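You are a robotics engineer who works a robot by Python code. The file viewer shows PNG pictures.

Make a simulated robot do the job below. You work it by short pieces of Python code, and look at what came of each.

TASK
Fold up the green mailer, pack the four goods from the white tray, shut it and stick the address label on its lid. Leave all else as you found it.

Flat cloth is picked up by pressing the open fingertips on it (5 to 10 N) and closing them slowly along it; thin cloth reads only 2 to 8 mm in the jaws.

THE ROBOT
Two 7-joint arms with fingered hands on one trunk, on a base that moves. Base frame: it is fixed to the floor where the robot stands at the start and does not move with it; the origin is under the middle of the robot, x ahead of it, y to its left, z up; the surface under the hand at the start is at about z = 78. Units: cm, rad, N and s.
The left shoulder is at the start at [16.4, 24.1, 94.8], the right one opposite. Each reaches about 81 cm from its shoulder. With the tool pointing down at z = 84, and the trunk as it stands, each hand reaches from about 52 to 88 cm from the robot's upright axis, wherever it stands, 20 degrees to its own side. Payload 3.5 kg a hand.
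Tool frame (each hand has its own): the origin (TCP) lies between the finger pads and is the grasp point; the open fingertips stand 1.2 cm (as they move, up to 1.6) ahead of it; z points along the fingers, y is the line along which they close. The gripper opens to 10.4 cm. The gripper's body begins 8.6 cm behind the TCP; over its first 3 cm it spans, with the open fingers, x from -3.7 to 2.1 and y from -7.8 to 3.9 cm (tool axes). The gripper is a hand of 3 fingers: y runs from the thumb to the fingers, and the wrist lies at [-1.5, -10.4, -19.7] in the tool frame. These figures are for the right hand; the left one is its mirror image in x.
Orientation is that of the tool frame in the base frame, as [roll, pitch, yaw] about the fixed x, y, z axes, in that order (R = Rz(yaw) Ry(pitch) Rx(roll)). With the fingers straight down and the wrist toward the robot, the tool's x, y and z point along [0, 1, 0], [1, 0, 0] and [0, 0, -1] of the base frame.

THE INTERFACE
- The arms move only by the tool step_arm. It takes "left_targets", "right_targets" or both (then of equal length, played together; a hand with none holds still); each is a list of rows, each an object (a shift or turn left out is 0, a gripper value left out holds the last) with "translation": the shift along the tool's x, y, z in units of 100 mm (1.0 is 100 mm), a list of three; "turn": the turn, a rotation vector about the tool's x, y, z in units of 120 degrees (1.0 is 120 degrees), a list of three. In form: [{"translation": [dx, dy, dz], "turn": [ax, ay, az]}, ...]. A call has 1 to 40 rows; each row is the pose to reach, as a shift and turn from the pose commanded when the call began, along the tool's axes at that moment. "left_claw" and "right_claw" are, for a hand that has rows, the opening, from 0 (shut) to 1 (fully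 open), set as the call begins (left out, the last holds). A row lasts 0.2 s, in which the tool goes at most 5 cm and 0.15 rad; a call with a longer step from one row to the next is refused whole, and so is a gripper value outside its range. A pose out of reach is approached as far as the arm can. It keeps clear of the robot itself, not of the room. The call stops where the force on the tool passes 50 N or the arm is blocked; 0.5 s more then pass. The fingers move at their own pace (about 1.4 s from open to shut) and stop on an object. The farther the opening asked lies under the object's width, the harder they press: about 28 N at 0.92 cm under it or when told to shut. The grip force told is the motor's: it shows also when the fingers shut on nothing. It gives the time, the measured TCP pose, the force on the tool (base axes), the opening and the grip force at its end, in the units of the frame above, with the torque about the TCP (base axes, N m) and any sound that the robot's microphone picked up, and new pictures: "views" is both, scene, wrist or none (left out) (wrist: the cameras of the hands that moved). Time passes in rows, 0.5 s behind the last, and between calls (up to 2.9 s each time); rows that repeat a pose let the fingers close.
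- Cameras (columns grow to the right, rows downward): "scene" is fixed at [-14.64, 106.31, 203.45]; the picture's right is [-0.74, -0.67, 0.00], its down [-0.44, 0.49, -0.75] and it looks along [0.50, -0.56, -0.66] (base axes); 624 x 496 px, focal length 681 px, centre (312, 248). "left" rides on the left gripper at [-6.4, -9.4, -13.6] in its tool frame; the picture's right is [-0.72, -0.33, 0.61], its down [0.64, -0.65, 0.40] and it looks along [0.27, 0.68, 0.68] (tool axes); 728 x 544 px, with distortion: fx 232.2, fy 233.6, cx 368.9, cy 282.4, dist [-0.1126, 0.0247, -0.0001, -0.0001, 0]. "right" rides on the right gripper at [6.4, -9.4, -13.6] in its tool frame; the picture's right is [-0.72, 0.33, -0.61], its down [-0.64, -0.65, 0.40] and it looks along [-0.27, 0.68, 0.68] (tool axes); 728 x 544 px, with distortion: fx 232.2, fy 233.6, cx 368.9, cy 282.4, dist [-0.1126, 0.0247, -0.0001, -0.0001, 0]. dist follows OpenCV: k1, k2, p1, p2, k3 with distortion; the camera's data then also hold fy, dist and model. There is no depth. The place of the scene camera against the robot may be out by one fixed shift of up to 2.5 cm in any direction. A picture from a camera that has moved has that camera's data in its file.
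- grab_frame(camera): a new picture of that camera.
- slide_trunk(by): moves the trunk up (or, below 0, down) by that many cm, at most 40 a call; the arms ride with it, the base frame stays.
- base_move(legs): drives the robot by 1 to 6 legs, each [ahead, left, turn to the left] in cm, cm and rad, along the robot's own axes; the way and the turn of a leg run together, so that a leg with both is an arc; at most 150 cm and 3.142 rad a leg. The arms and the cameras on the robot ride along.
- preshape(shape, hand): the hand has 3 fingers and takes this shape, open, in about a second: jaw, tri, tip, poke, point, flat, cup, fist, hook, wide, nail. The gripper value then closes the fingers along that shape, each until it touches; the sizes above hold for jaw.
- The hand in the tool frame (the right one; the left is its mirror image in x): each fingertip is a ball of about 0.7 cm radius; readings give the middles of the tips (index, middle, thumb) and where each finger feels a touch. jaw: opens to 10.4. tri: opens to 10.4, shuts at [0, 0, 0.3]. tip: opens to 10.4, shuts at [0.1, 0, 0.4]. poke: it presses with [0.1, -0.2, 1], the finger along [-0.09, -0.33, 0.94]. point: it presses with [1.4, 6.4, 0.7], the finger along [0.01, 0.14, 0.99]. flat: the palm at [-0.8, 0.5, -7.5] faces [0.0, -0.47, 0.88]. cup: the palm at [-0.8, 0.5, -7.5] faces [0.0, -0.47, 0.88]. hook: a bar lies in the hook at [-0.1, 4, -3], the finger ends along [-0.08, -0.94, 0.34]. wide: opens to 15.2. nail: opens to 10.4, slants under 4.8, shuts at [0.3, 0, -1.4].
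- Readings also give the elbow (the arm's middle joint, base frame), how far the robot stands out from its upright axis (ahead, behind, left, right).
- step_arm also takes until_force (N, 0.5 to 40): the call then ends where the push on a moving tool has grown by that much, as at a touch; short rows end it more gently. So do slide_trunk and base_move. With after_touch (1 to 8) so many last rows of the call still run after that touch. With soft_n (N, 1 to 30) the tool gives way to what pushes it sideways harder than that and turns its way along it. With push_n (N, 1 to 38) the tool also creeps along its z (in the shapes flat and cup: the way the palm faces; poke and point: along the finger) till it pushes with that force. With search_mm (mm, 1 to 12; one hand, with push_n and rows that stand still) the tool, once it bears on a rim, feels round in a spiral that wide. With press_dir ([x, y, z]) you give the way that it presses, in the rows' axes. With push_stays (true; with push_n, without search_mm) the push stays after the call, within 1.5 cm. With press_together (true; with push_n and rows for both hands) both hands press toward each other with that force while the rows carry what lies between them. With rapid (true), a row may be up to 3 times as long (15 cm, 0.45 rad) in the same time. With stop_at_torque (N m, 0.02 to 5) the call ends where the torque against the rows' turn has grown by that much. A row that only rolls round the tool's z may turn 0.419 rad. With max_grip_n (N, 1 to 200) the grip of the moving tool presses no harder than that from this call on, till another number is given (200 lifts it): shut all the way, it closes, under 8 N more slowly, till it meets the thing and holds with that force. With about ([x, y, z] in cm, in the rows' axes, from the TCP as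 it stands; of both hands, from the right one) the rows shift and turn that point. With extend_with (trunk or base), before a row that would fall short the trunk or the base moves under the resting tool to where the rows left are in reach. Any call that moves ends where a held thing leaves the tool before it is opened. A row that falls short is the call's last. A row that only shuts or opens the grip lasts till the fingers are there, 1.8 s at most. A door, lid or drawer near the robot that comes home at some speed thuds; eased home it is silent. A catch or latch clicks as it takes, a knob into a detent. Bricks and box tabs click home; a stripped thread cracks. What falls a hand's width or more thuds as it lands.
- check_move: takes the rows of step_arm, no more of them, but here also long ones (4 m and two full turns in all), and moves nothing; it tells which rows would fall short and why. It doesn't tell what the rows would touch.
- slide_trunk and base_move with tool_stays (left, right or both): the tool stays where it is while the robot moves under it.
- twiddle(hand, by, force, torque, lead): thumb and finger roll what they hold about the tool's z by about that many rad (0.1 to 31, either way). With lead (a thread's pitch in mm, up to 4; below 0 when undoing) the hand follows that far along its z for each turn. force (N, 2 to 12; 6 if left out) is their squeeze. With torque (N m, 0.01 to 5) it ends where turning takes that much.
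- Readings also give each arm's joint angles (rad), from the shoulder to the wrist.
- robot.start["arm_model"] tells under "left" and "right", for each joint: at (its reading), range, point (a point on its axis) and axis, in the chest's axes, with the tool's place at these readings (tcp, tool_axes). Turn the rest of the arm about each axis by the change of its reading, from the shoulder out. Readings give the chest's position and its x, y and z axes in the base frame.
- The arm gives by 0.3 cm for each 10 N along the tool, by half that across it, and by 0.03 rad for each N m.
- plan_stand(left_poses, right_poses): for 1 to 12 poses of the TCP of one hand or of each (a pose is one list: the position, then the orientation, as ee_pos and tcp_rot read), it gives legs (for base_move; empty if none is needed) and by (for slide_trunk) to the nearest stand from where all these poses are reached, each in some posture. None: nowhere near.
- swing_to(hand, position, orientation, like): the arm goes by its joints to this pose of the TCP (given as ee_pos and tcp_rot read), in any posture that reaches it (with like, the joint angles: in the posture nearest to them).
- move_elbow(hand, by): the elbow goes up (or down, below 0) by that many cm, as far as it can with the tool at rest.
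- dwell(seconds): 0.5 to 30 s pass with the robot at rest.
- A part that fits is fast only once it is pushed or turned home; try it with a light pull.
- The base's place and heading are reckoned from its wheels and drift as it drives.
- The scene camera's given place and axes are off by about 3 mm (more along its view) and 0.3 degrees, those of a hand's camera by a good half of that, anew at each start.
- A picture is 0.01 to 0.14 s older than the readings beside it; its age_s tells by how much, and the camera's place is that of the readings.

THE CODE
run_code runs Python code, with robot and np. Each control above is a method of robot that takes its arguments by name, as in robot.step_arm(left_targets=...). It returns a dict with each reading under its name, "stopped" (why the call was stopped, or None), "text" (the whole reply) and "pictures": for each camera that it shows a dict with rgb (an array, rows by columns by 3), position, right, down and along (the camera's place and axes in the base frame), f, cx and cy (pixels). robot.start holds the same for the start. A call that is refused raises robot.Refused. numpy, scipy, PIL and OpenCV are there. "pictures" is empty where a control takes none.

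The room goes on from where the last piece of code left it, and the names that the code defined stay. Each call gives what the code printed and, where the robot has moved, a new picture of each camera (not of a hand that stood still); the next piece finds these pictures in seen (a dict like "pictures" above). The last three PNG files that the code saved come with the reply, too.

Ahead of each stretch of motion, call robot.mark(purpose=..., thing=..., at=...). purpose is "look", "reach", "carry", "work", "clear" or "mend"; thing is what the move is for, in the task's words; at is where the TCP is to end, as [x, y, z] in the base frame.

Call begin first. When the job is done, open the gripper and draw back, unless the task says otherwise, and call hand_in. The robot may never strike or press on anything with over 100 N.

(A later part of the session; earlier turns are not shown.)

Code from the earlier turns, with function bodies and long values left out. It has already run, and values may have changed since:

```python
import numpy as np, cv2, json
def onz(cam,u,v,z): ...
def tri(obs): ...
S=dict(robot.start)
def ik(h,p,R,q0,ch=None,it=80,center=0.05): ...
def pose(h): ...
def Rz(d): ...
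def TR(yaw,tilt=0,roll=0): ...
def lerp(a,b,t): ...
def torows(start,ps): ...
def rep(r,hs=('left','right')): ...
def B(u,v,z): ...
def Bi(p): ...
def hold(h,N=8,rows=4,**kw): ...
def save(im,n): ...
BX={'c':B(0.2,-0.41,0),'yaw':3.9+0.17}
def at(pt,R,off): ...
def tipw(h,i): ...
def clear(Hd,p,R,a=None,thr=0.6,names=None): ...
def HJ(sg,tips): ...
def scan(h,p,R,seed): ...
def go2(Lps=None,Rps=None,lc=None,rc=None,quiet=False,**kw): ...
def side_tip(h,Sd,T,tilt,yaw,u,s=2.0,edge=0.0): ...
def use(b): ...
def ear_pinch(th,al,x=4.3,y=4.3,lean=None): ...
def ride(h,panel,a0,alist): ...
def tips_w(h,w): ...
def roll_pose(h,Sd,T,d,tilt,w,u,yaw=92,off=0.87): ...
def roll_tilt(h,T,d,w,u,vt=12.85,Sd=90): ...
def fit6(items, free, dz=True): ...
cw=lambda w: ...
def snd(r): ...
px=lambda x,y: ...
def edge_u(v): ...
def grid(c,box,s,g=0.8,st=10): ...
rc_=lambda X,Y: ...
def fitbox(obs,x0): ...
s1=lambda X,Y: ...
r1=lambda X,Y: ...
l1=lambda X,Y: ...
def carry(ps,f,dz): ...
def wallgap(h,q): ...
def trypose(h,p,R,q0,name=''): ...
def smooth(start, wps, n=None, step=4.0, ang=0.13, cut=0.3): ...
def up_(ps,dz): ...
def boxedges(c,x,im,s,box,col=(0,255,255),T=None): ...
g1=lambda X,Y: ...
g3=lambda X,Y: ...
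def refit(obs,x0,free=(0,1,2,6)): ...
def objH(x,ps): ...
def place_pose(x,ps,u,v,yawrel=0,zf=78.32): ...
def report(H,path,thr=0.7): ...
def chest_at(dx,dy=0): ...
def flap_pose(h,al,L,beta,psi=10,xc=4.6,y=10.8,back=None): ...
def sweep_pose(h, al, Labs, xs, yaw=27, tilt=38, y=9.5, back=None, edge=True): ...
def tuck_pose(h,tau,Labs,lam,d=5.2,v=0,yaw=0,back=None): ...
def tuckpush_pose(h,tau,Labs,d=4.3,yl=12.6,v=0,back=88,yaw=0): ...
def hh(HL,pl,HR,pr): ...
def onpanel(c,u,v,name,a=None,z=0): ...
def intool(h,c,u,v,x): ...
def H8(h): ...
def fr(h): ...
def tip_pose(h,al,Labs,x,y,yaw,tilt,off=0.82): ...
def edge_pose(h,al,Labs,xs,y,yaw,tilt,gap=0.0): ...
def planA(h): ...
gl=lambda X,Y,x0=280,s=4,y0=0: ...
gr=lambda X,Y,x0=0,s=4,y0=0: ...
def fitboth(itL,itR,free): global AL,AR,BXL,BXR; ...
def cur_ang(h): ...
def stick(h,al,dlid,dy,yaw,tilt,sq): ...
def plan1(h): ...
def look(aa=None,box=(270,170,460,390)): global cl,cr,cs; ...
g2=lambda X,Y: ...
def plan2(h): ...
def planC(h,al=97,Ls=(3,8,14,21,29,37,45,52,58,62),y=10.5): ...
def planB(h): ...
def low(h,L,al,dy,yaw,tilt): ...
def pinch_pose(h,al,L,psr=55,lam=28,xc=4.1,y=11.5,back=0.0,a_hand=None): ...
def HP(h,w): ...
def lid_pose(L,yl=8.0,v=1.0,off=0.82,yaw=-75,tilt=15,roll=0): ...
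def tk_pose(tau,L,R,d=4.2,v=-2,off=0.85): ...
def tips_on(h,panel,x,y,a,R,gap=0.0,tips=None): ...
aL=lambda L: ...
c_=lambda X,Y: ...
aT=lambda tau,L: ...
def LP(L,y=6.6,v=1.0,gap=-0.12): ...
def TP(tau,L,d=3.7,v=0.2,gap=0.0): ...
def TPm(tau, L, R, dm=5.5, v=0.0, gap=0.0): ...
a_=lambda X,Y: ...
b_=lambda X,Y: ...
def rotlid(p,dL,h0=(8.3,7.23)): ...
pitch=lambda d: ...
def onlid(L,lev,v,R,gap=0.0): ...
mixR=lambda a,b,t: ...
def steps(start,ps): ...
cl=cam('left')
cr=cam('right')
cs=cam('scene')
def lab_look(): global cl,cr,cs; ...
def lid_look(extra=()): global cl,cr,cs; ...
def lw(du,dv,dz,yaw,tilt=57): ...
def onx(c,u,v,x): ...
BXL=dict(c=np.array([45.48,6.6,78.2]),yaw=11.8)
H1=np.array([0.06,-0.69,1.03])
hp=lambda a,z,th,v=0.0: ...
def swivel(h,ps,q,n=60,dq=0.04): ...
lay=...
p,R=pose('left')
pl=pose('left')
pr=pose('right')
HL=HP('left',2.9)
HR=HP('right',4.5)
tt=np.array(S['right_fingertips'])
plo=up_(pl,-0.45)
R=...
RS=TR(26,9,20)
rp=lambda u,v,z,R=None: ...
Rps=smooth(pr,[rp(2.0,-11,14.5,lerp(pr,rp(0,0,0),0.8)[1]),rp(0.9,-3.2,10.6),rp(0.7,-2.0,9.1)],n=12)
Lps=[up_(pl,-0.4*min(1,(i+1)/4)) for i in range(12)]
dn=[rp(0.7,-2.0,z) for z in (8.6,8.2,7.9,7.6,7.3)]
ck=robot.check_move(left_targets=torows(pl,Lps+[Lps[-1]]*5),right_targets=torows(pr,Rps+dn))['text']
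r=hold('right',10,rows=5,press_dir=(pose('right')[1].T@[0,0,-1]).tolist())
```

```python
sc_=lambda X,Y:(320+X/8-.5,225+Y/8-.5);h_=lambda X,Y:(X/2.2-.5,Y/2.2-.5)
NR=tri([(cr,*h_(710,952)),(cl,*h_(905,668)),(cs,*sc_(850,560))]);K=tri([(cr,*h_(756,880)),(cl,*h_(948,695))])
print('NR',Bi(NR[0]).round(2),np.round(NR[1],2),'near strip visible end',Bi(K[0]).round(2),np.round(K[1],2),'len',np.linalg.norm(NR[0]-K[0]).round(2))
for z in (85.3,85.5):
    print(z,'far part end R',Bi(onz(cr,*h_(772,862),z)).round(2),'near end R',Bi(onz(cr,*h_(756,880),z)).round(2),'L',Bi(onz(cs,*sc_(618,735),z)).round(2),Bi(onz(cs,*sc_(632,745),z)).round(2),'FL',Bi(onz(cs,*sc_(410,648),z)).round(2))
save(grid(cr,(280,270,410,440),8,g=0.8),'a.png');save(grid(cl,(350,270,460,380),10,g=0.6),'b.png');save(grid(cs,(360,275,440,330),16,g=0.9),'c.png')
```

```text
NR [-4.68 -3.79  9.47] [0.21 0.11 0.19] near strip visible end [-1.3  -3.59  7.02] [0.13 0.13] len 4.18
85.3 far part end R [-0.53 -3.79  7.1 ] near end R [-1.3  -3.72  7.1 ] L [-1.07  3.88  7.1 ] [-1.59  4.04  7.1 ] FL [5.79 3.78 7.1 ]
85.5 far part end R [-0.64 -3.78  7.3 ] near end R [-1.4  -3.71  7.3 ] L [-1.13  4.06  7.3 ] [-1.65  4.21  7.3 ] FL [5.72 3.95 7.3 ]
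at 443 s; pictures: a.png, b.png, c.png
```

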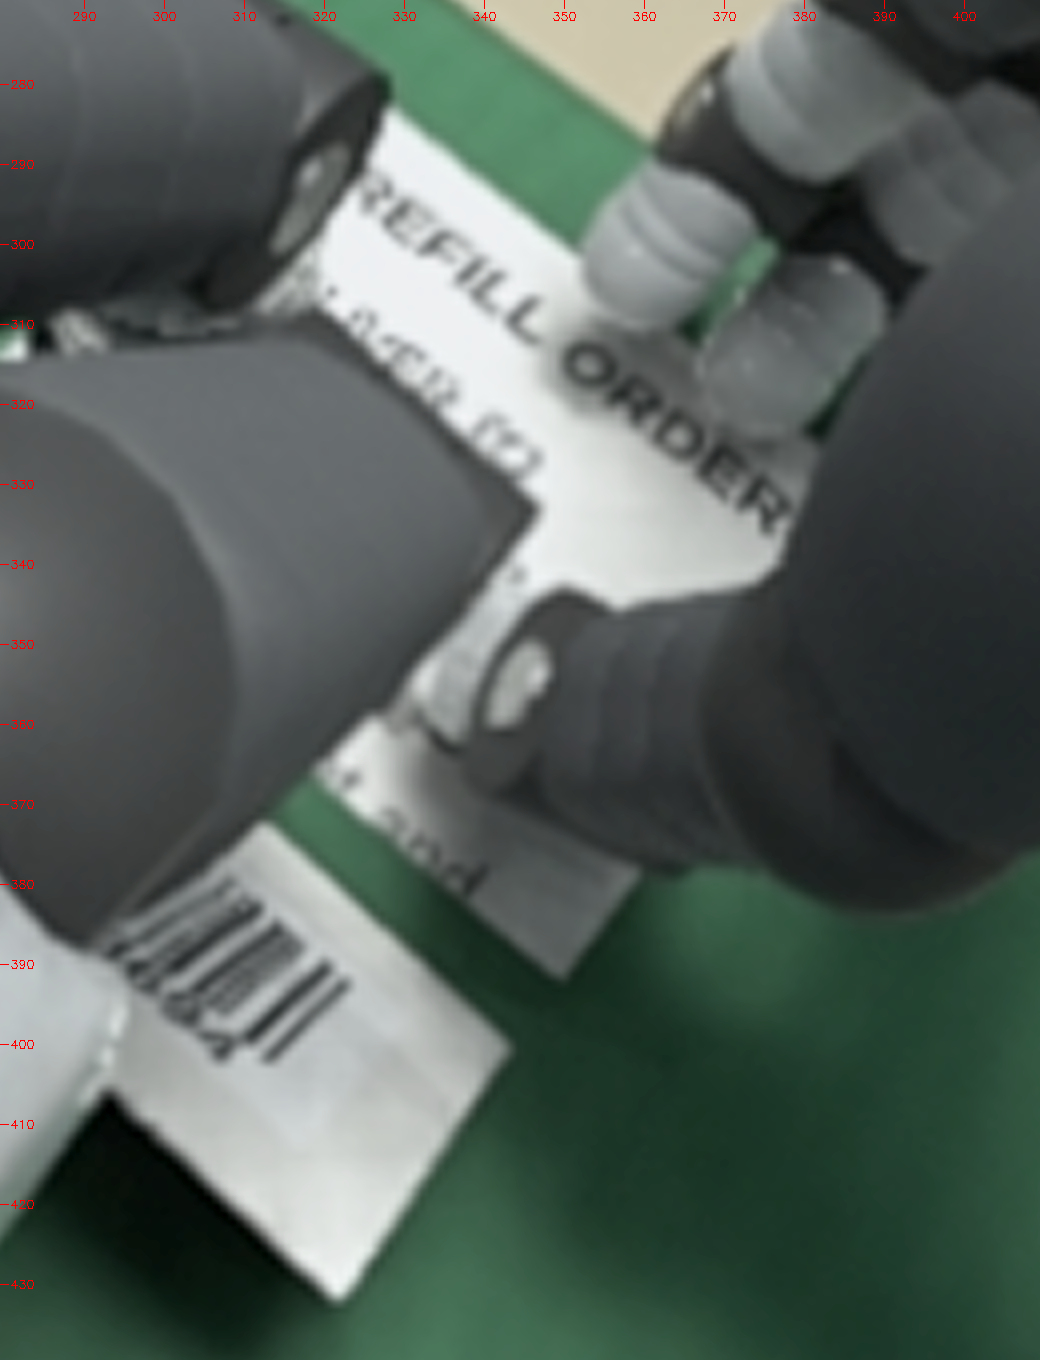

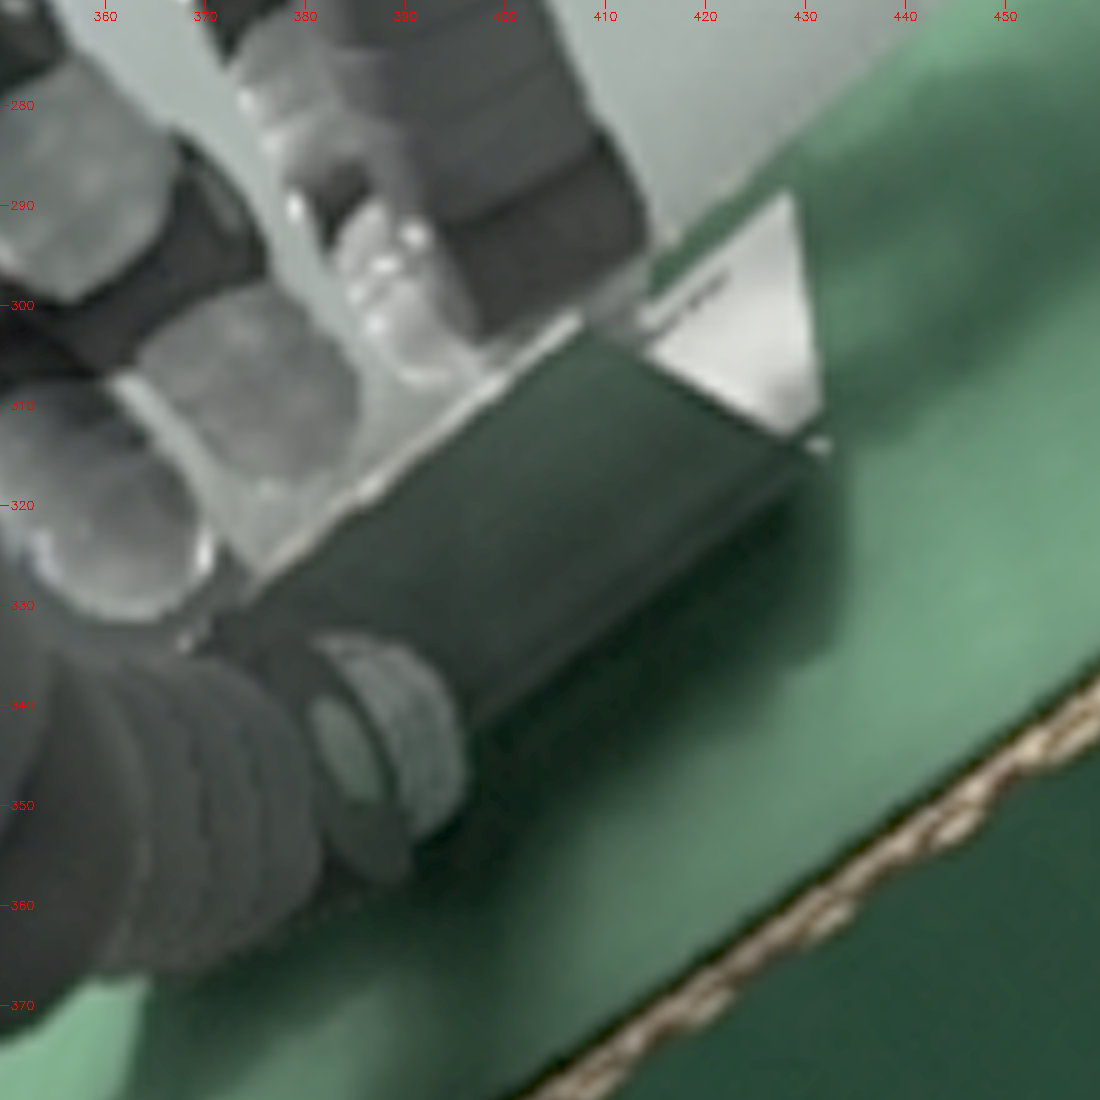

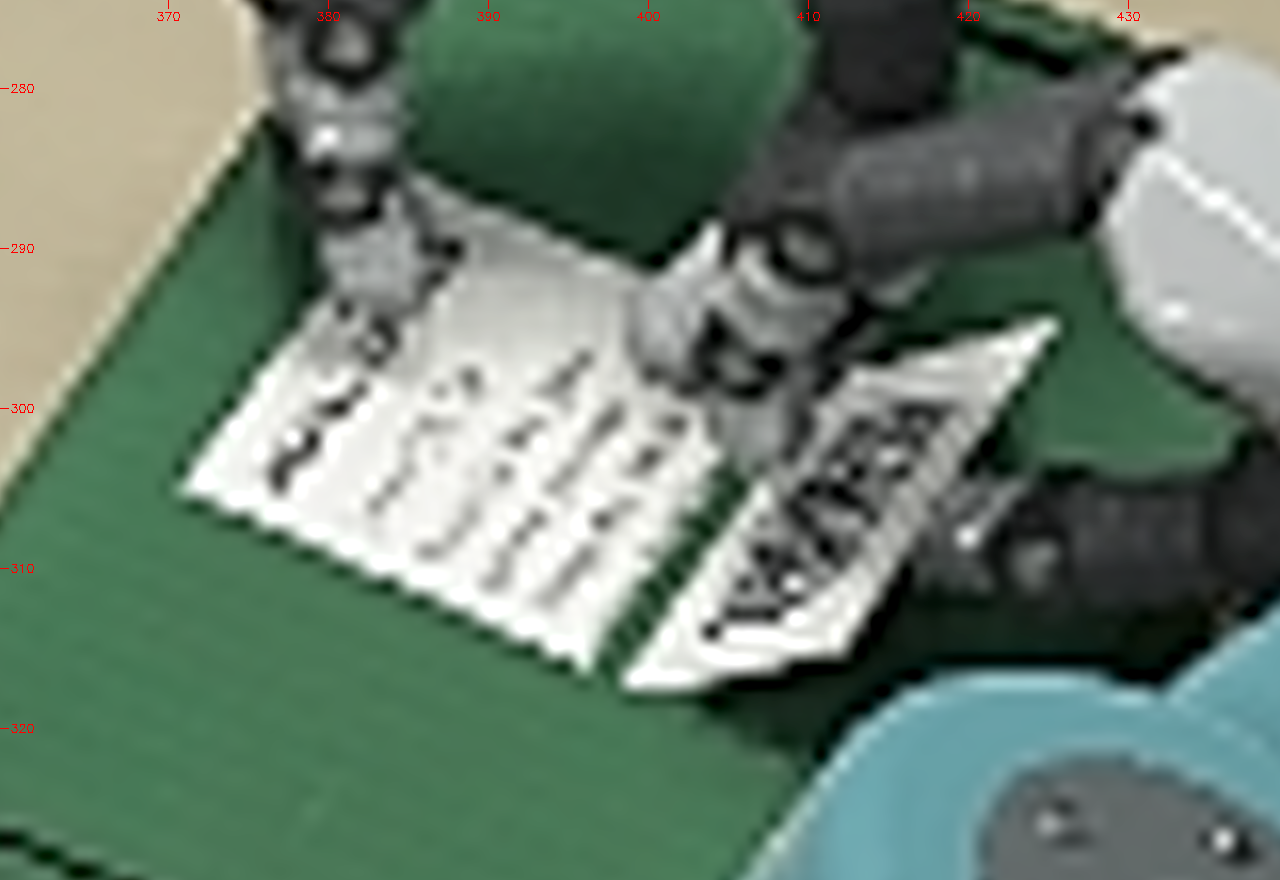

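```python
use(BXL);pl=pose('left');th=np.array([0,-1.5,0.28]);t0=pl[0]+pl[1]@th;U=Rz(BX['yaw'])[:,0]
Lps=[at(t0+U*du+[0,0,dz],Rz(dy)@pl[1],th) for du,dz,dy in ((-0.25,0,-0.5),(-0.6,0,-1.2),(-1.0,0,-2),(-1.45,0.03,-3),(-1.9,0.08,-4),(-2.35,0.15,-5),(-2.8,0.3,-6),(-3.25,0.45,-7))]
ck=robot.check_move(left_targets=torows(pl,Lps))['text'];print(ck[:160]);assert ck.startswith('every row')
robot.mark(purpose='clear',thing='address label',at=Lps[-1][0].tolist())
r=go2(Lps,None,until_force=4);rep(r,['right'])
print([Bi(tipw('right',i)).round(2) for i in range(3)],Bi(tipw('left',2)).round(2))
lid_look()
```

```text
every row is in reach
left fingertips at the last pose, as now bent (base frame): [[40.6, 4.7, 88.8], [40.5, 6.4, 88.8], [38.5, 5.1, 86.8]]
t 443.8 stopped: stopped in row 4 (left hand): the force on the tool changed by as much as was asked; the commanded pose now lies on the row's line, as far along as the tool got
  left [41.97, 5.66, 87.41] rot [2.35, -0.025, 1.77] F [0.2, -1.1, 0.0] T [0.01, 0.01, -0.02] op 1.47 grip 0.1 elb [26.66, 28.47, 103.51]
     tips [[-0.61, 1.39, 0.4], [1.09, 1.41, 0.38], [0.0, -1.49, 0.3]] q [2.244, -0.014, -1.861, 1.948, 0.506, -2.005, 2.025]
   right_still pressing with : 10
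   right_touch : [None, None, [-0.51, -2.5, 1.16]]
   left joints allow a turn about the tool's z of : [1.745, -0.873]
   stopped in row 4 (left hand) : the force on the tool changed by as much as was asked; the commanded pose now lies on the row's line, as far along as the tool got
t 443.8 stopped: stopped in row 4 (left hand): the force on the tool changed by as much as was asked; the commanded pose now lies on the row's line, as far along as the tool got
  right [48.58, 5.85, 86.95] rot [2.968, -0.349, 2.081] F [-0.7, -0.5, 11.7] T [-0.13, 0.19, 0.01] op 3.01 grip 0.1 elb [23.01, -28.89, 105.79]
     tips [[0.61, 2.31, 0.39], [-1.15, 2.25, 0.33], [-0.01, -2.26, 0.32]] q [2.367, 0.515, -1.913, 1.59, -1.459, 0.579, -2.375]
   right_still pressing with : 10
   right_touch : [None, None, [-0.51, -2.5, 1.16]]
   left joints allow a turn about the tool's z of : [1.745, -0.873]
   stopped in row 4 (left hand) : the force on the tool changed by as much as was asked; the commanded pose now lies on the row's line, as far along as the tool got
[array([ 4.95, -0.12,  8.97]), array([ 5.38, -1.74,  8.42]), array([ 0.74, -1.8 ,  8.08])] [-4.46 -0.16  7.94]
at 444 s; pictures: scene, left, a.png, b.png, c.png
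```

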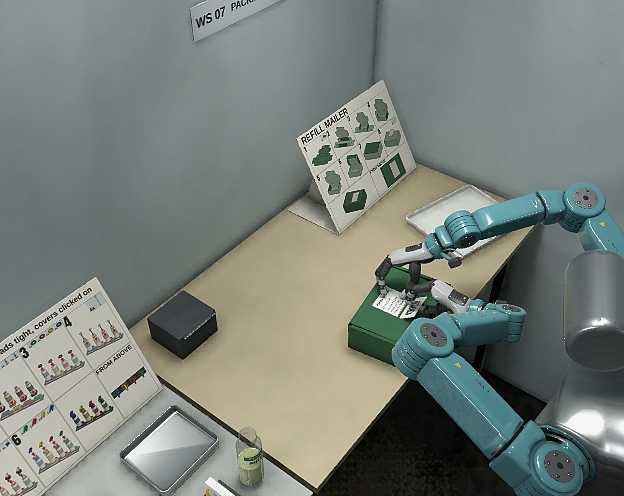

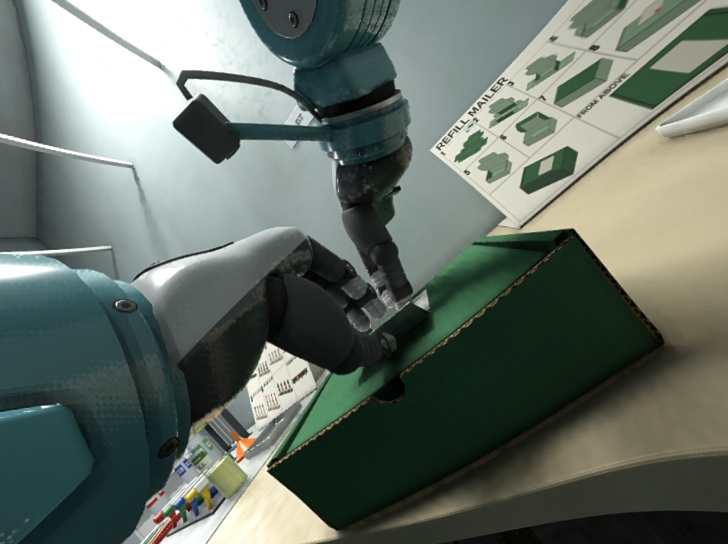

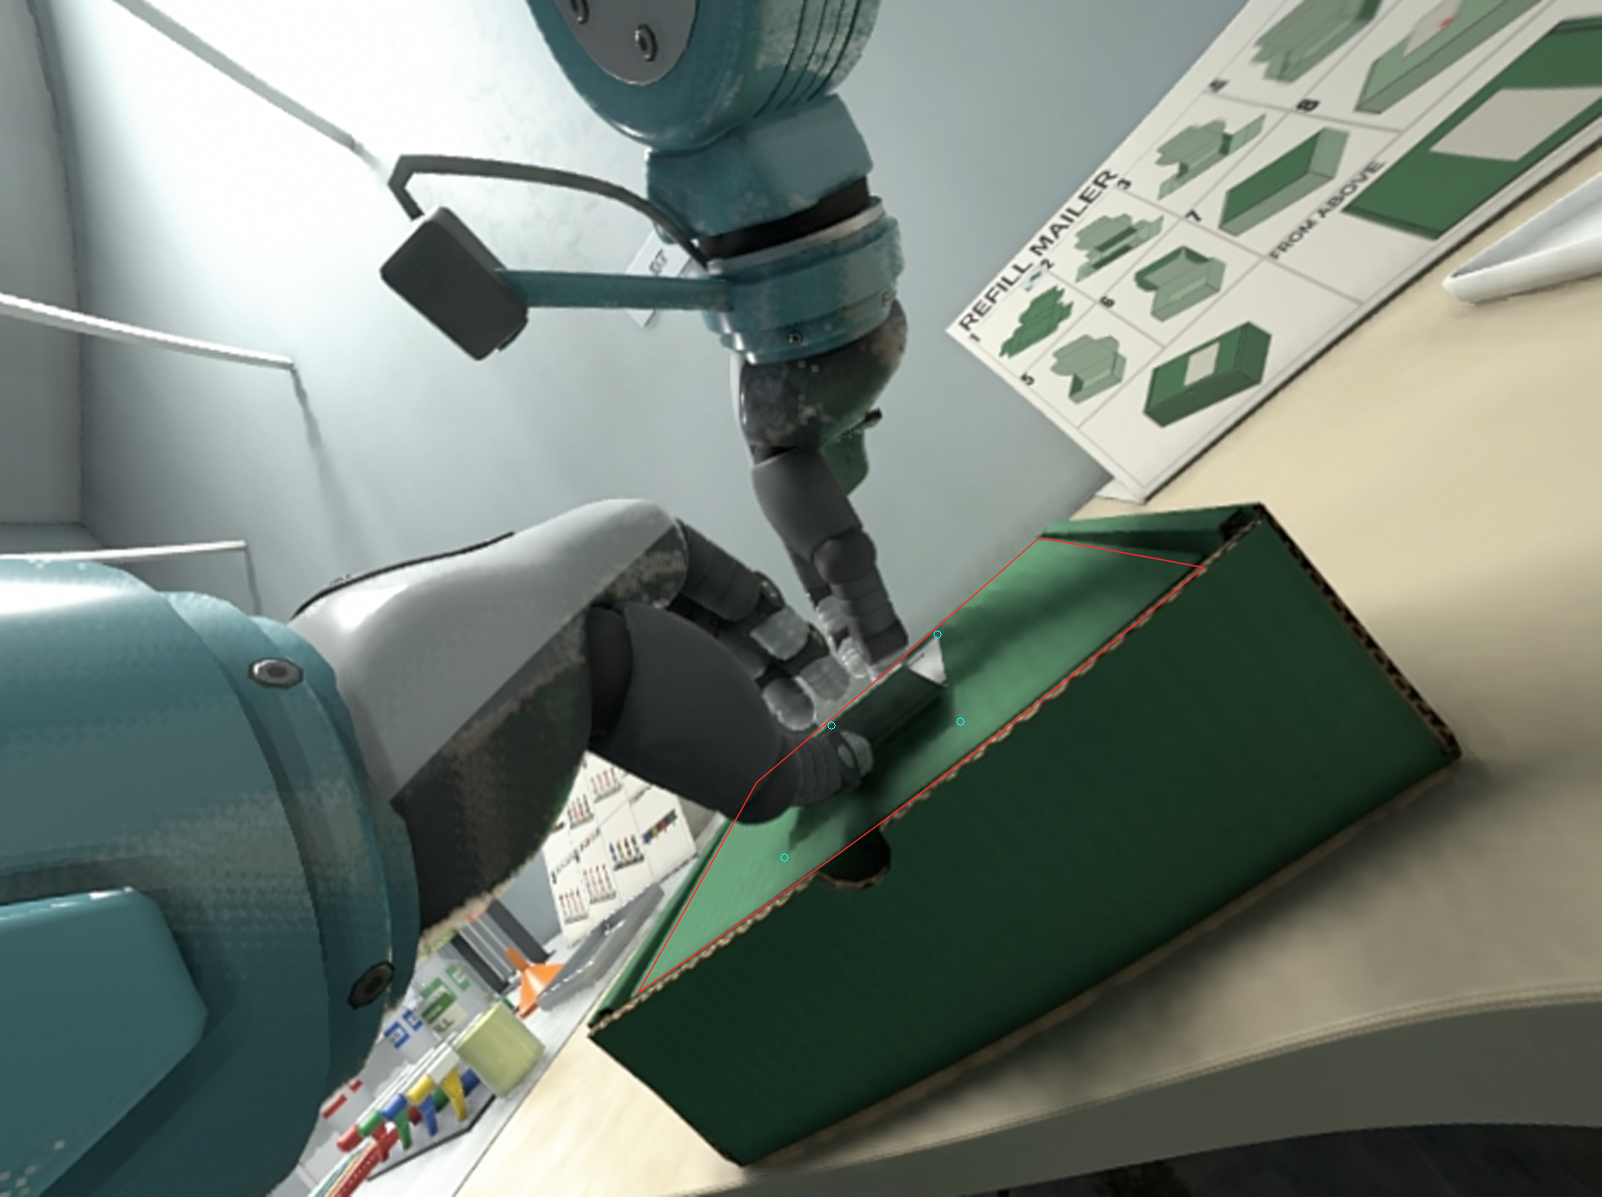

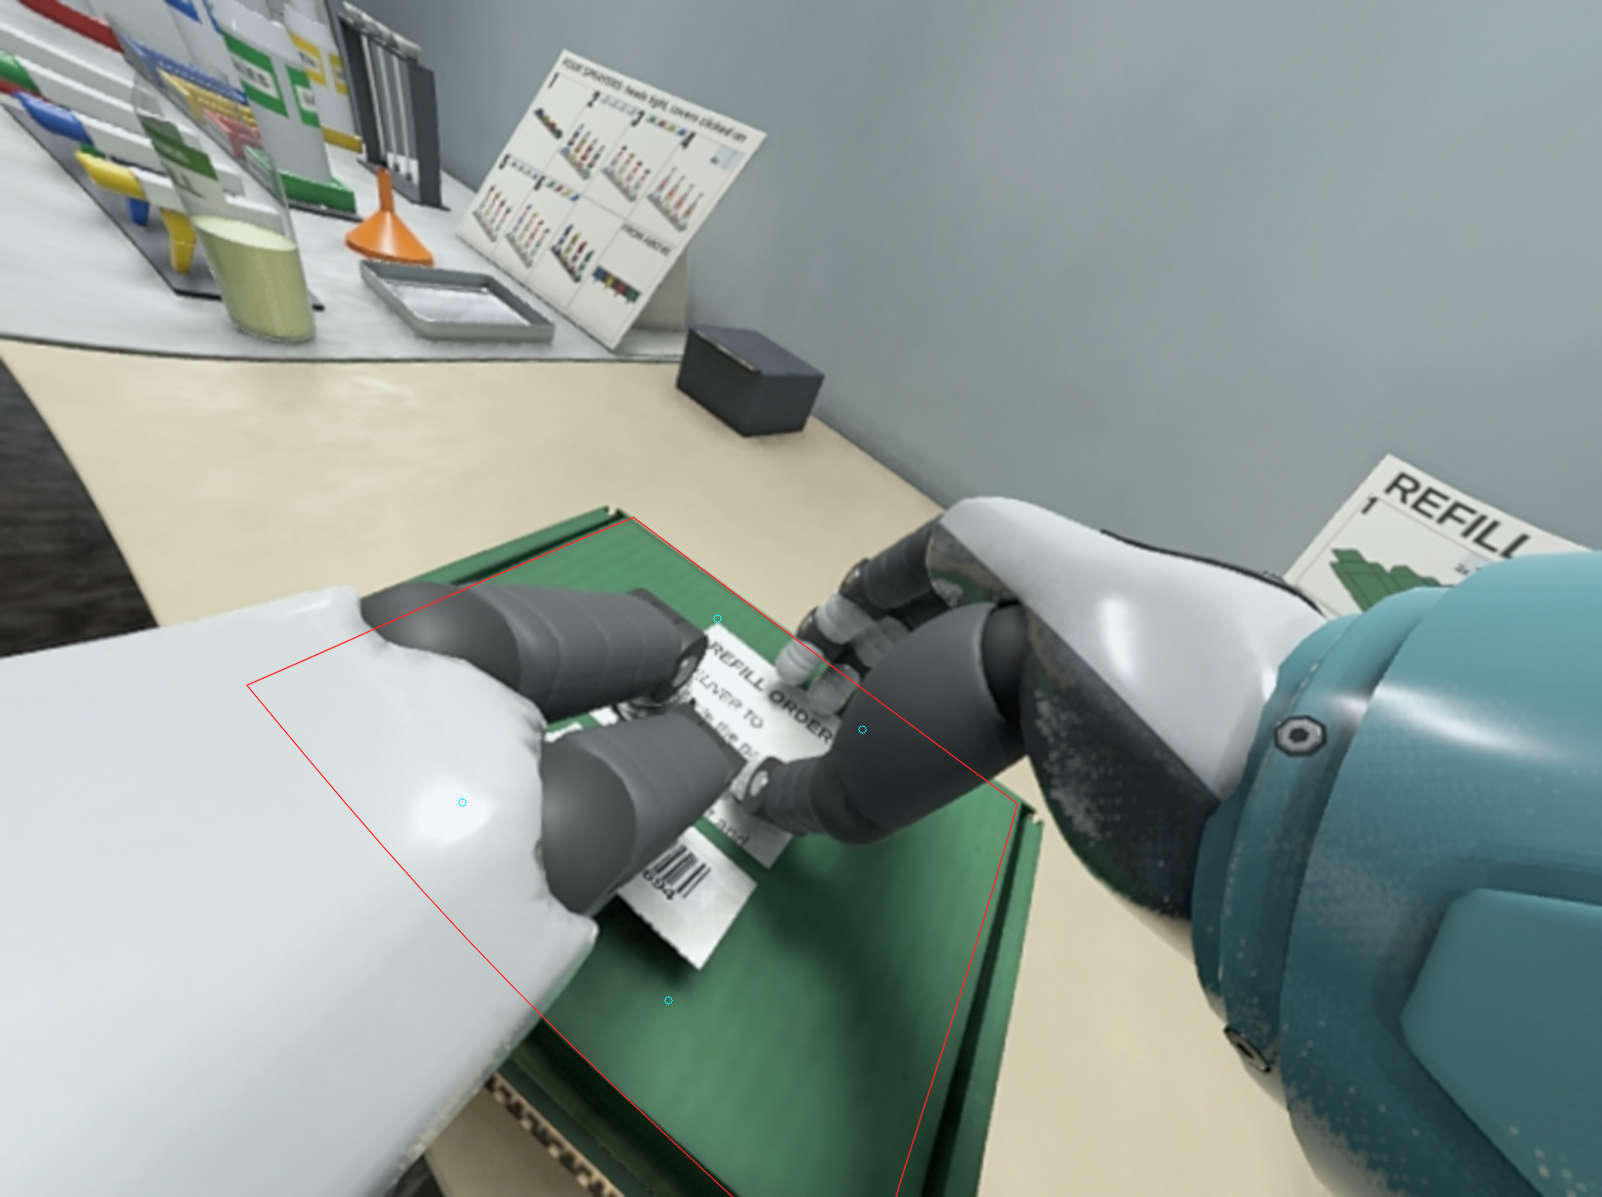

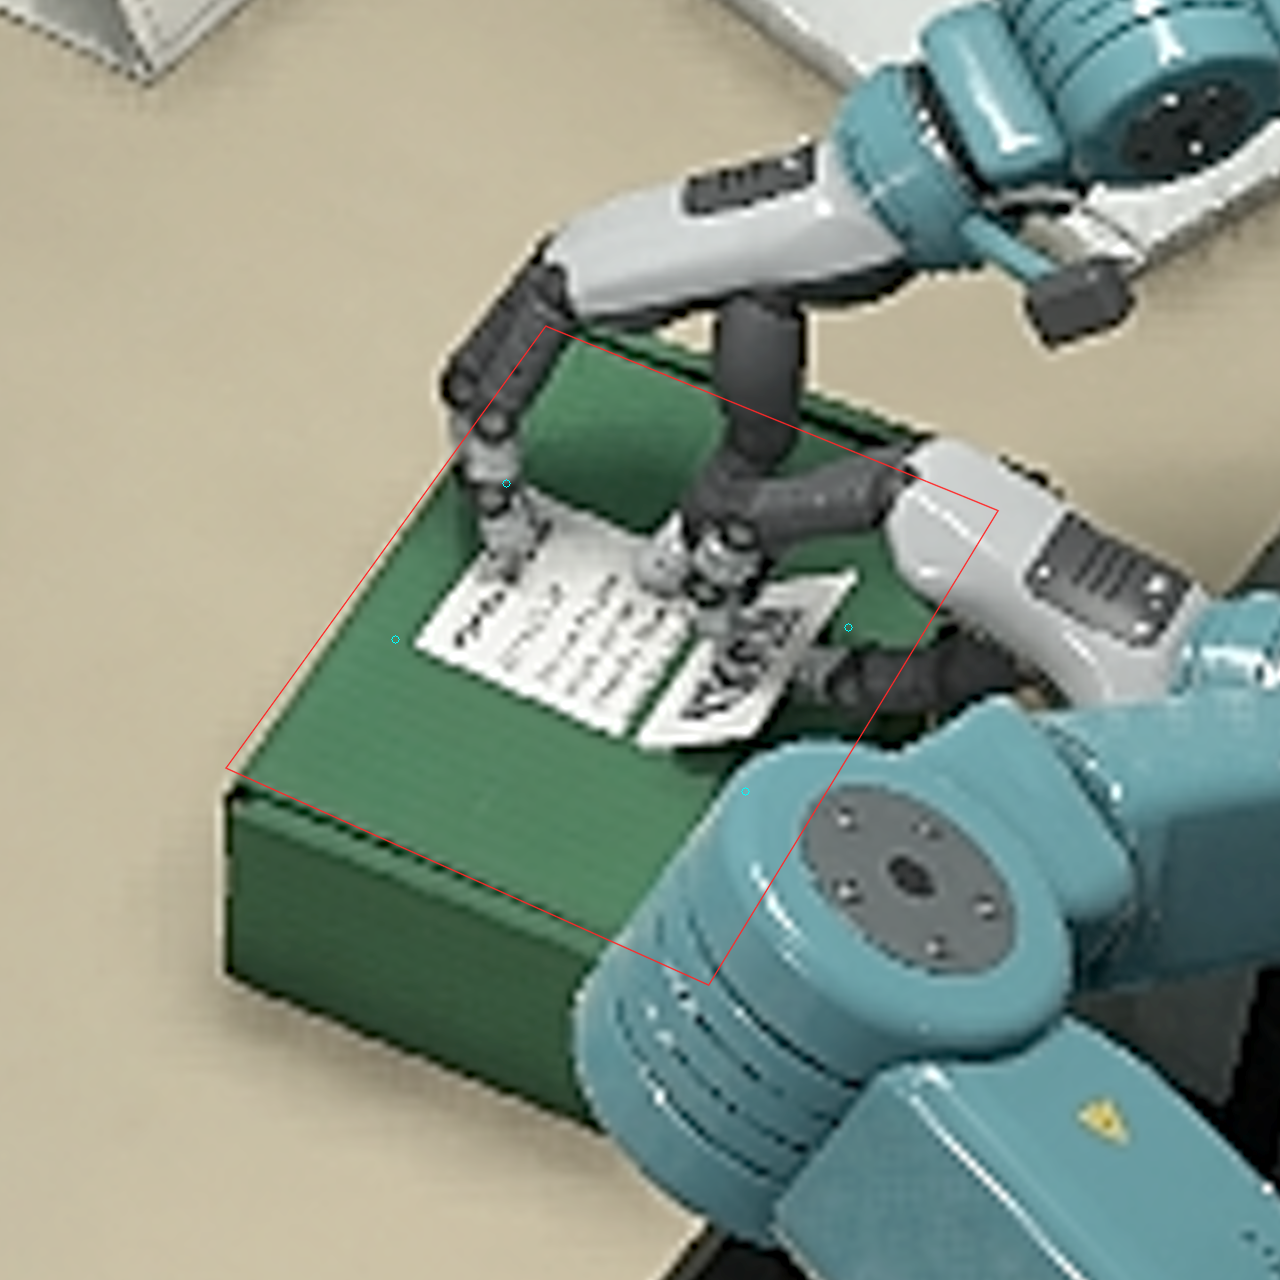

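```python
pl=pose('left');t0=pl[0]+pl[1]@th
Lps=[at(t0+U*du+[0,0,dz],Rz(dy)@pl[1],th) for du,dz,dy in ((-0.3,0.05,-0.6),(-0.75,0.15,-1.5),(-1.25,0.25,-2.5),(-1.75,0.4,-3.5),(-2.25,0.55,-4.5),(-2.75,0.75,-5.5))]
ck=robot.check_move(left_targets=torows(pl,Lps))['text'];print(ck[:160]);assert ck.startswith('every row')
robot.mark(purpose='clear',thing='address label',at=Lps[-1][0].tolist())
r=go2(Lps,None,until_force=4);rep(r,['right'])
print([Bi(tipw('right',i)).round(2) for i in range(3)],Bi(tipw('left',2)).round(2))
lid_look()
```

```text
every row is in reach
left fingertips at the last pose, as now bent (base frame): [[40.6, 4.7, 89.1], [40.5, 6.4, 89.1], [38.5, 5.2, 87.1]]
t 446.1 stopped: None
  left [39.31, 5.27, 88.3] rot [2.353, -0.023, 1.671] F [-0.6, -0.5, 0.1] T [-0.03, -0.02, 0.01] op 1.48 grip 0.1 elb [26.65, 29.35, 104.28]
     tips [[-0.61, 1.39, 0.4], [1.09, 1.41, 0.38], [0.0, -1.49, 0.3]] q [2.262, 0.014, -1.829, 2.079, 0.49, -2.014, 2.023]
   right_still pressing with : 10
   right_touch : [None, None, [-0.56, -2.51, 1.15]]
   left joints allow a turn about the tool's z of : [1.745, -0.873]
t 446.1 stopped: None
  right [48.58, 5.89, 86.94] rot [2.968, -0.35, 2.079] F [-1.7, -0.3, 8.6] T [-0.11, 0.21, -0.02] op 3.14 grip 0.0 elb [23.01, -28.89, 105.79]
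     tips [[0.61, 2.31, 0.39], [-1.15, 2.25, 0.33], [0.07, -2.38, 0.3]] q [2.367, 0.515, -1.915, 1.592, -1.459, 0.579, -2.374]
   right_still pressing with : 10
   right_touch : [None, None, [-0.56, -2.51, 1.15]]
   left joints allow a turn about the tool's z of : [1.745, -0.873]
[array([ 4.96, -0.09,  8.96]), array([ 5.39, -1.7 ,  8.41]), array([ 0.61, -1.72,  8.1 ])] [-7.14  0.08  8.83]
at 446 s; pictures: scene, left, a.png, b.png, c.png
```

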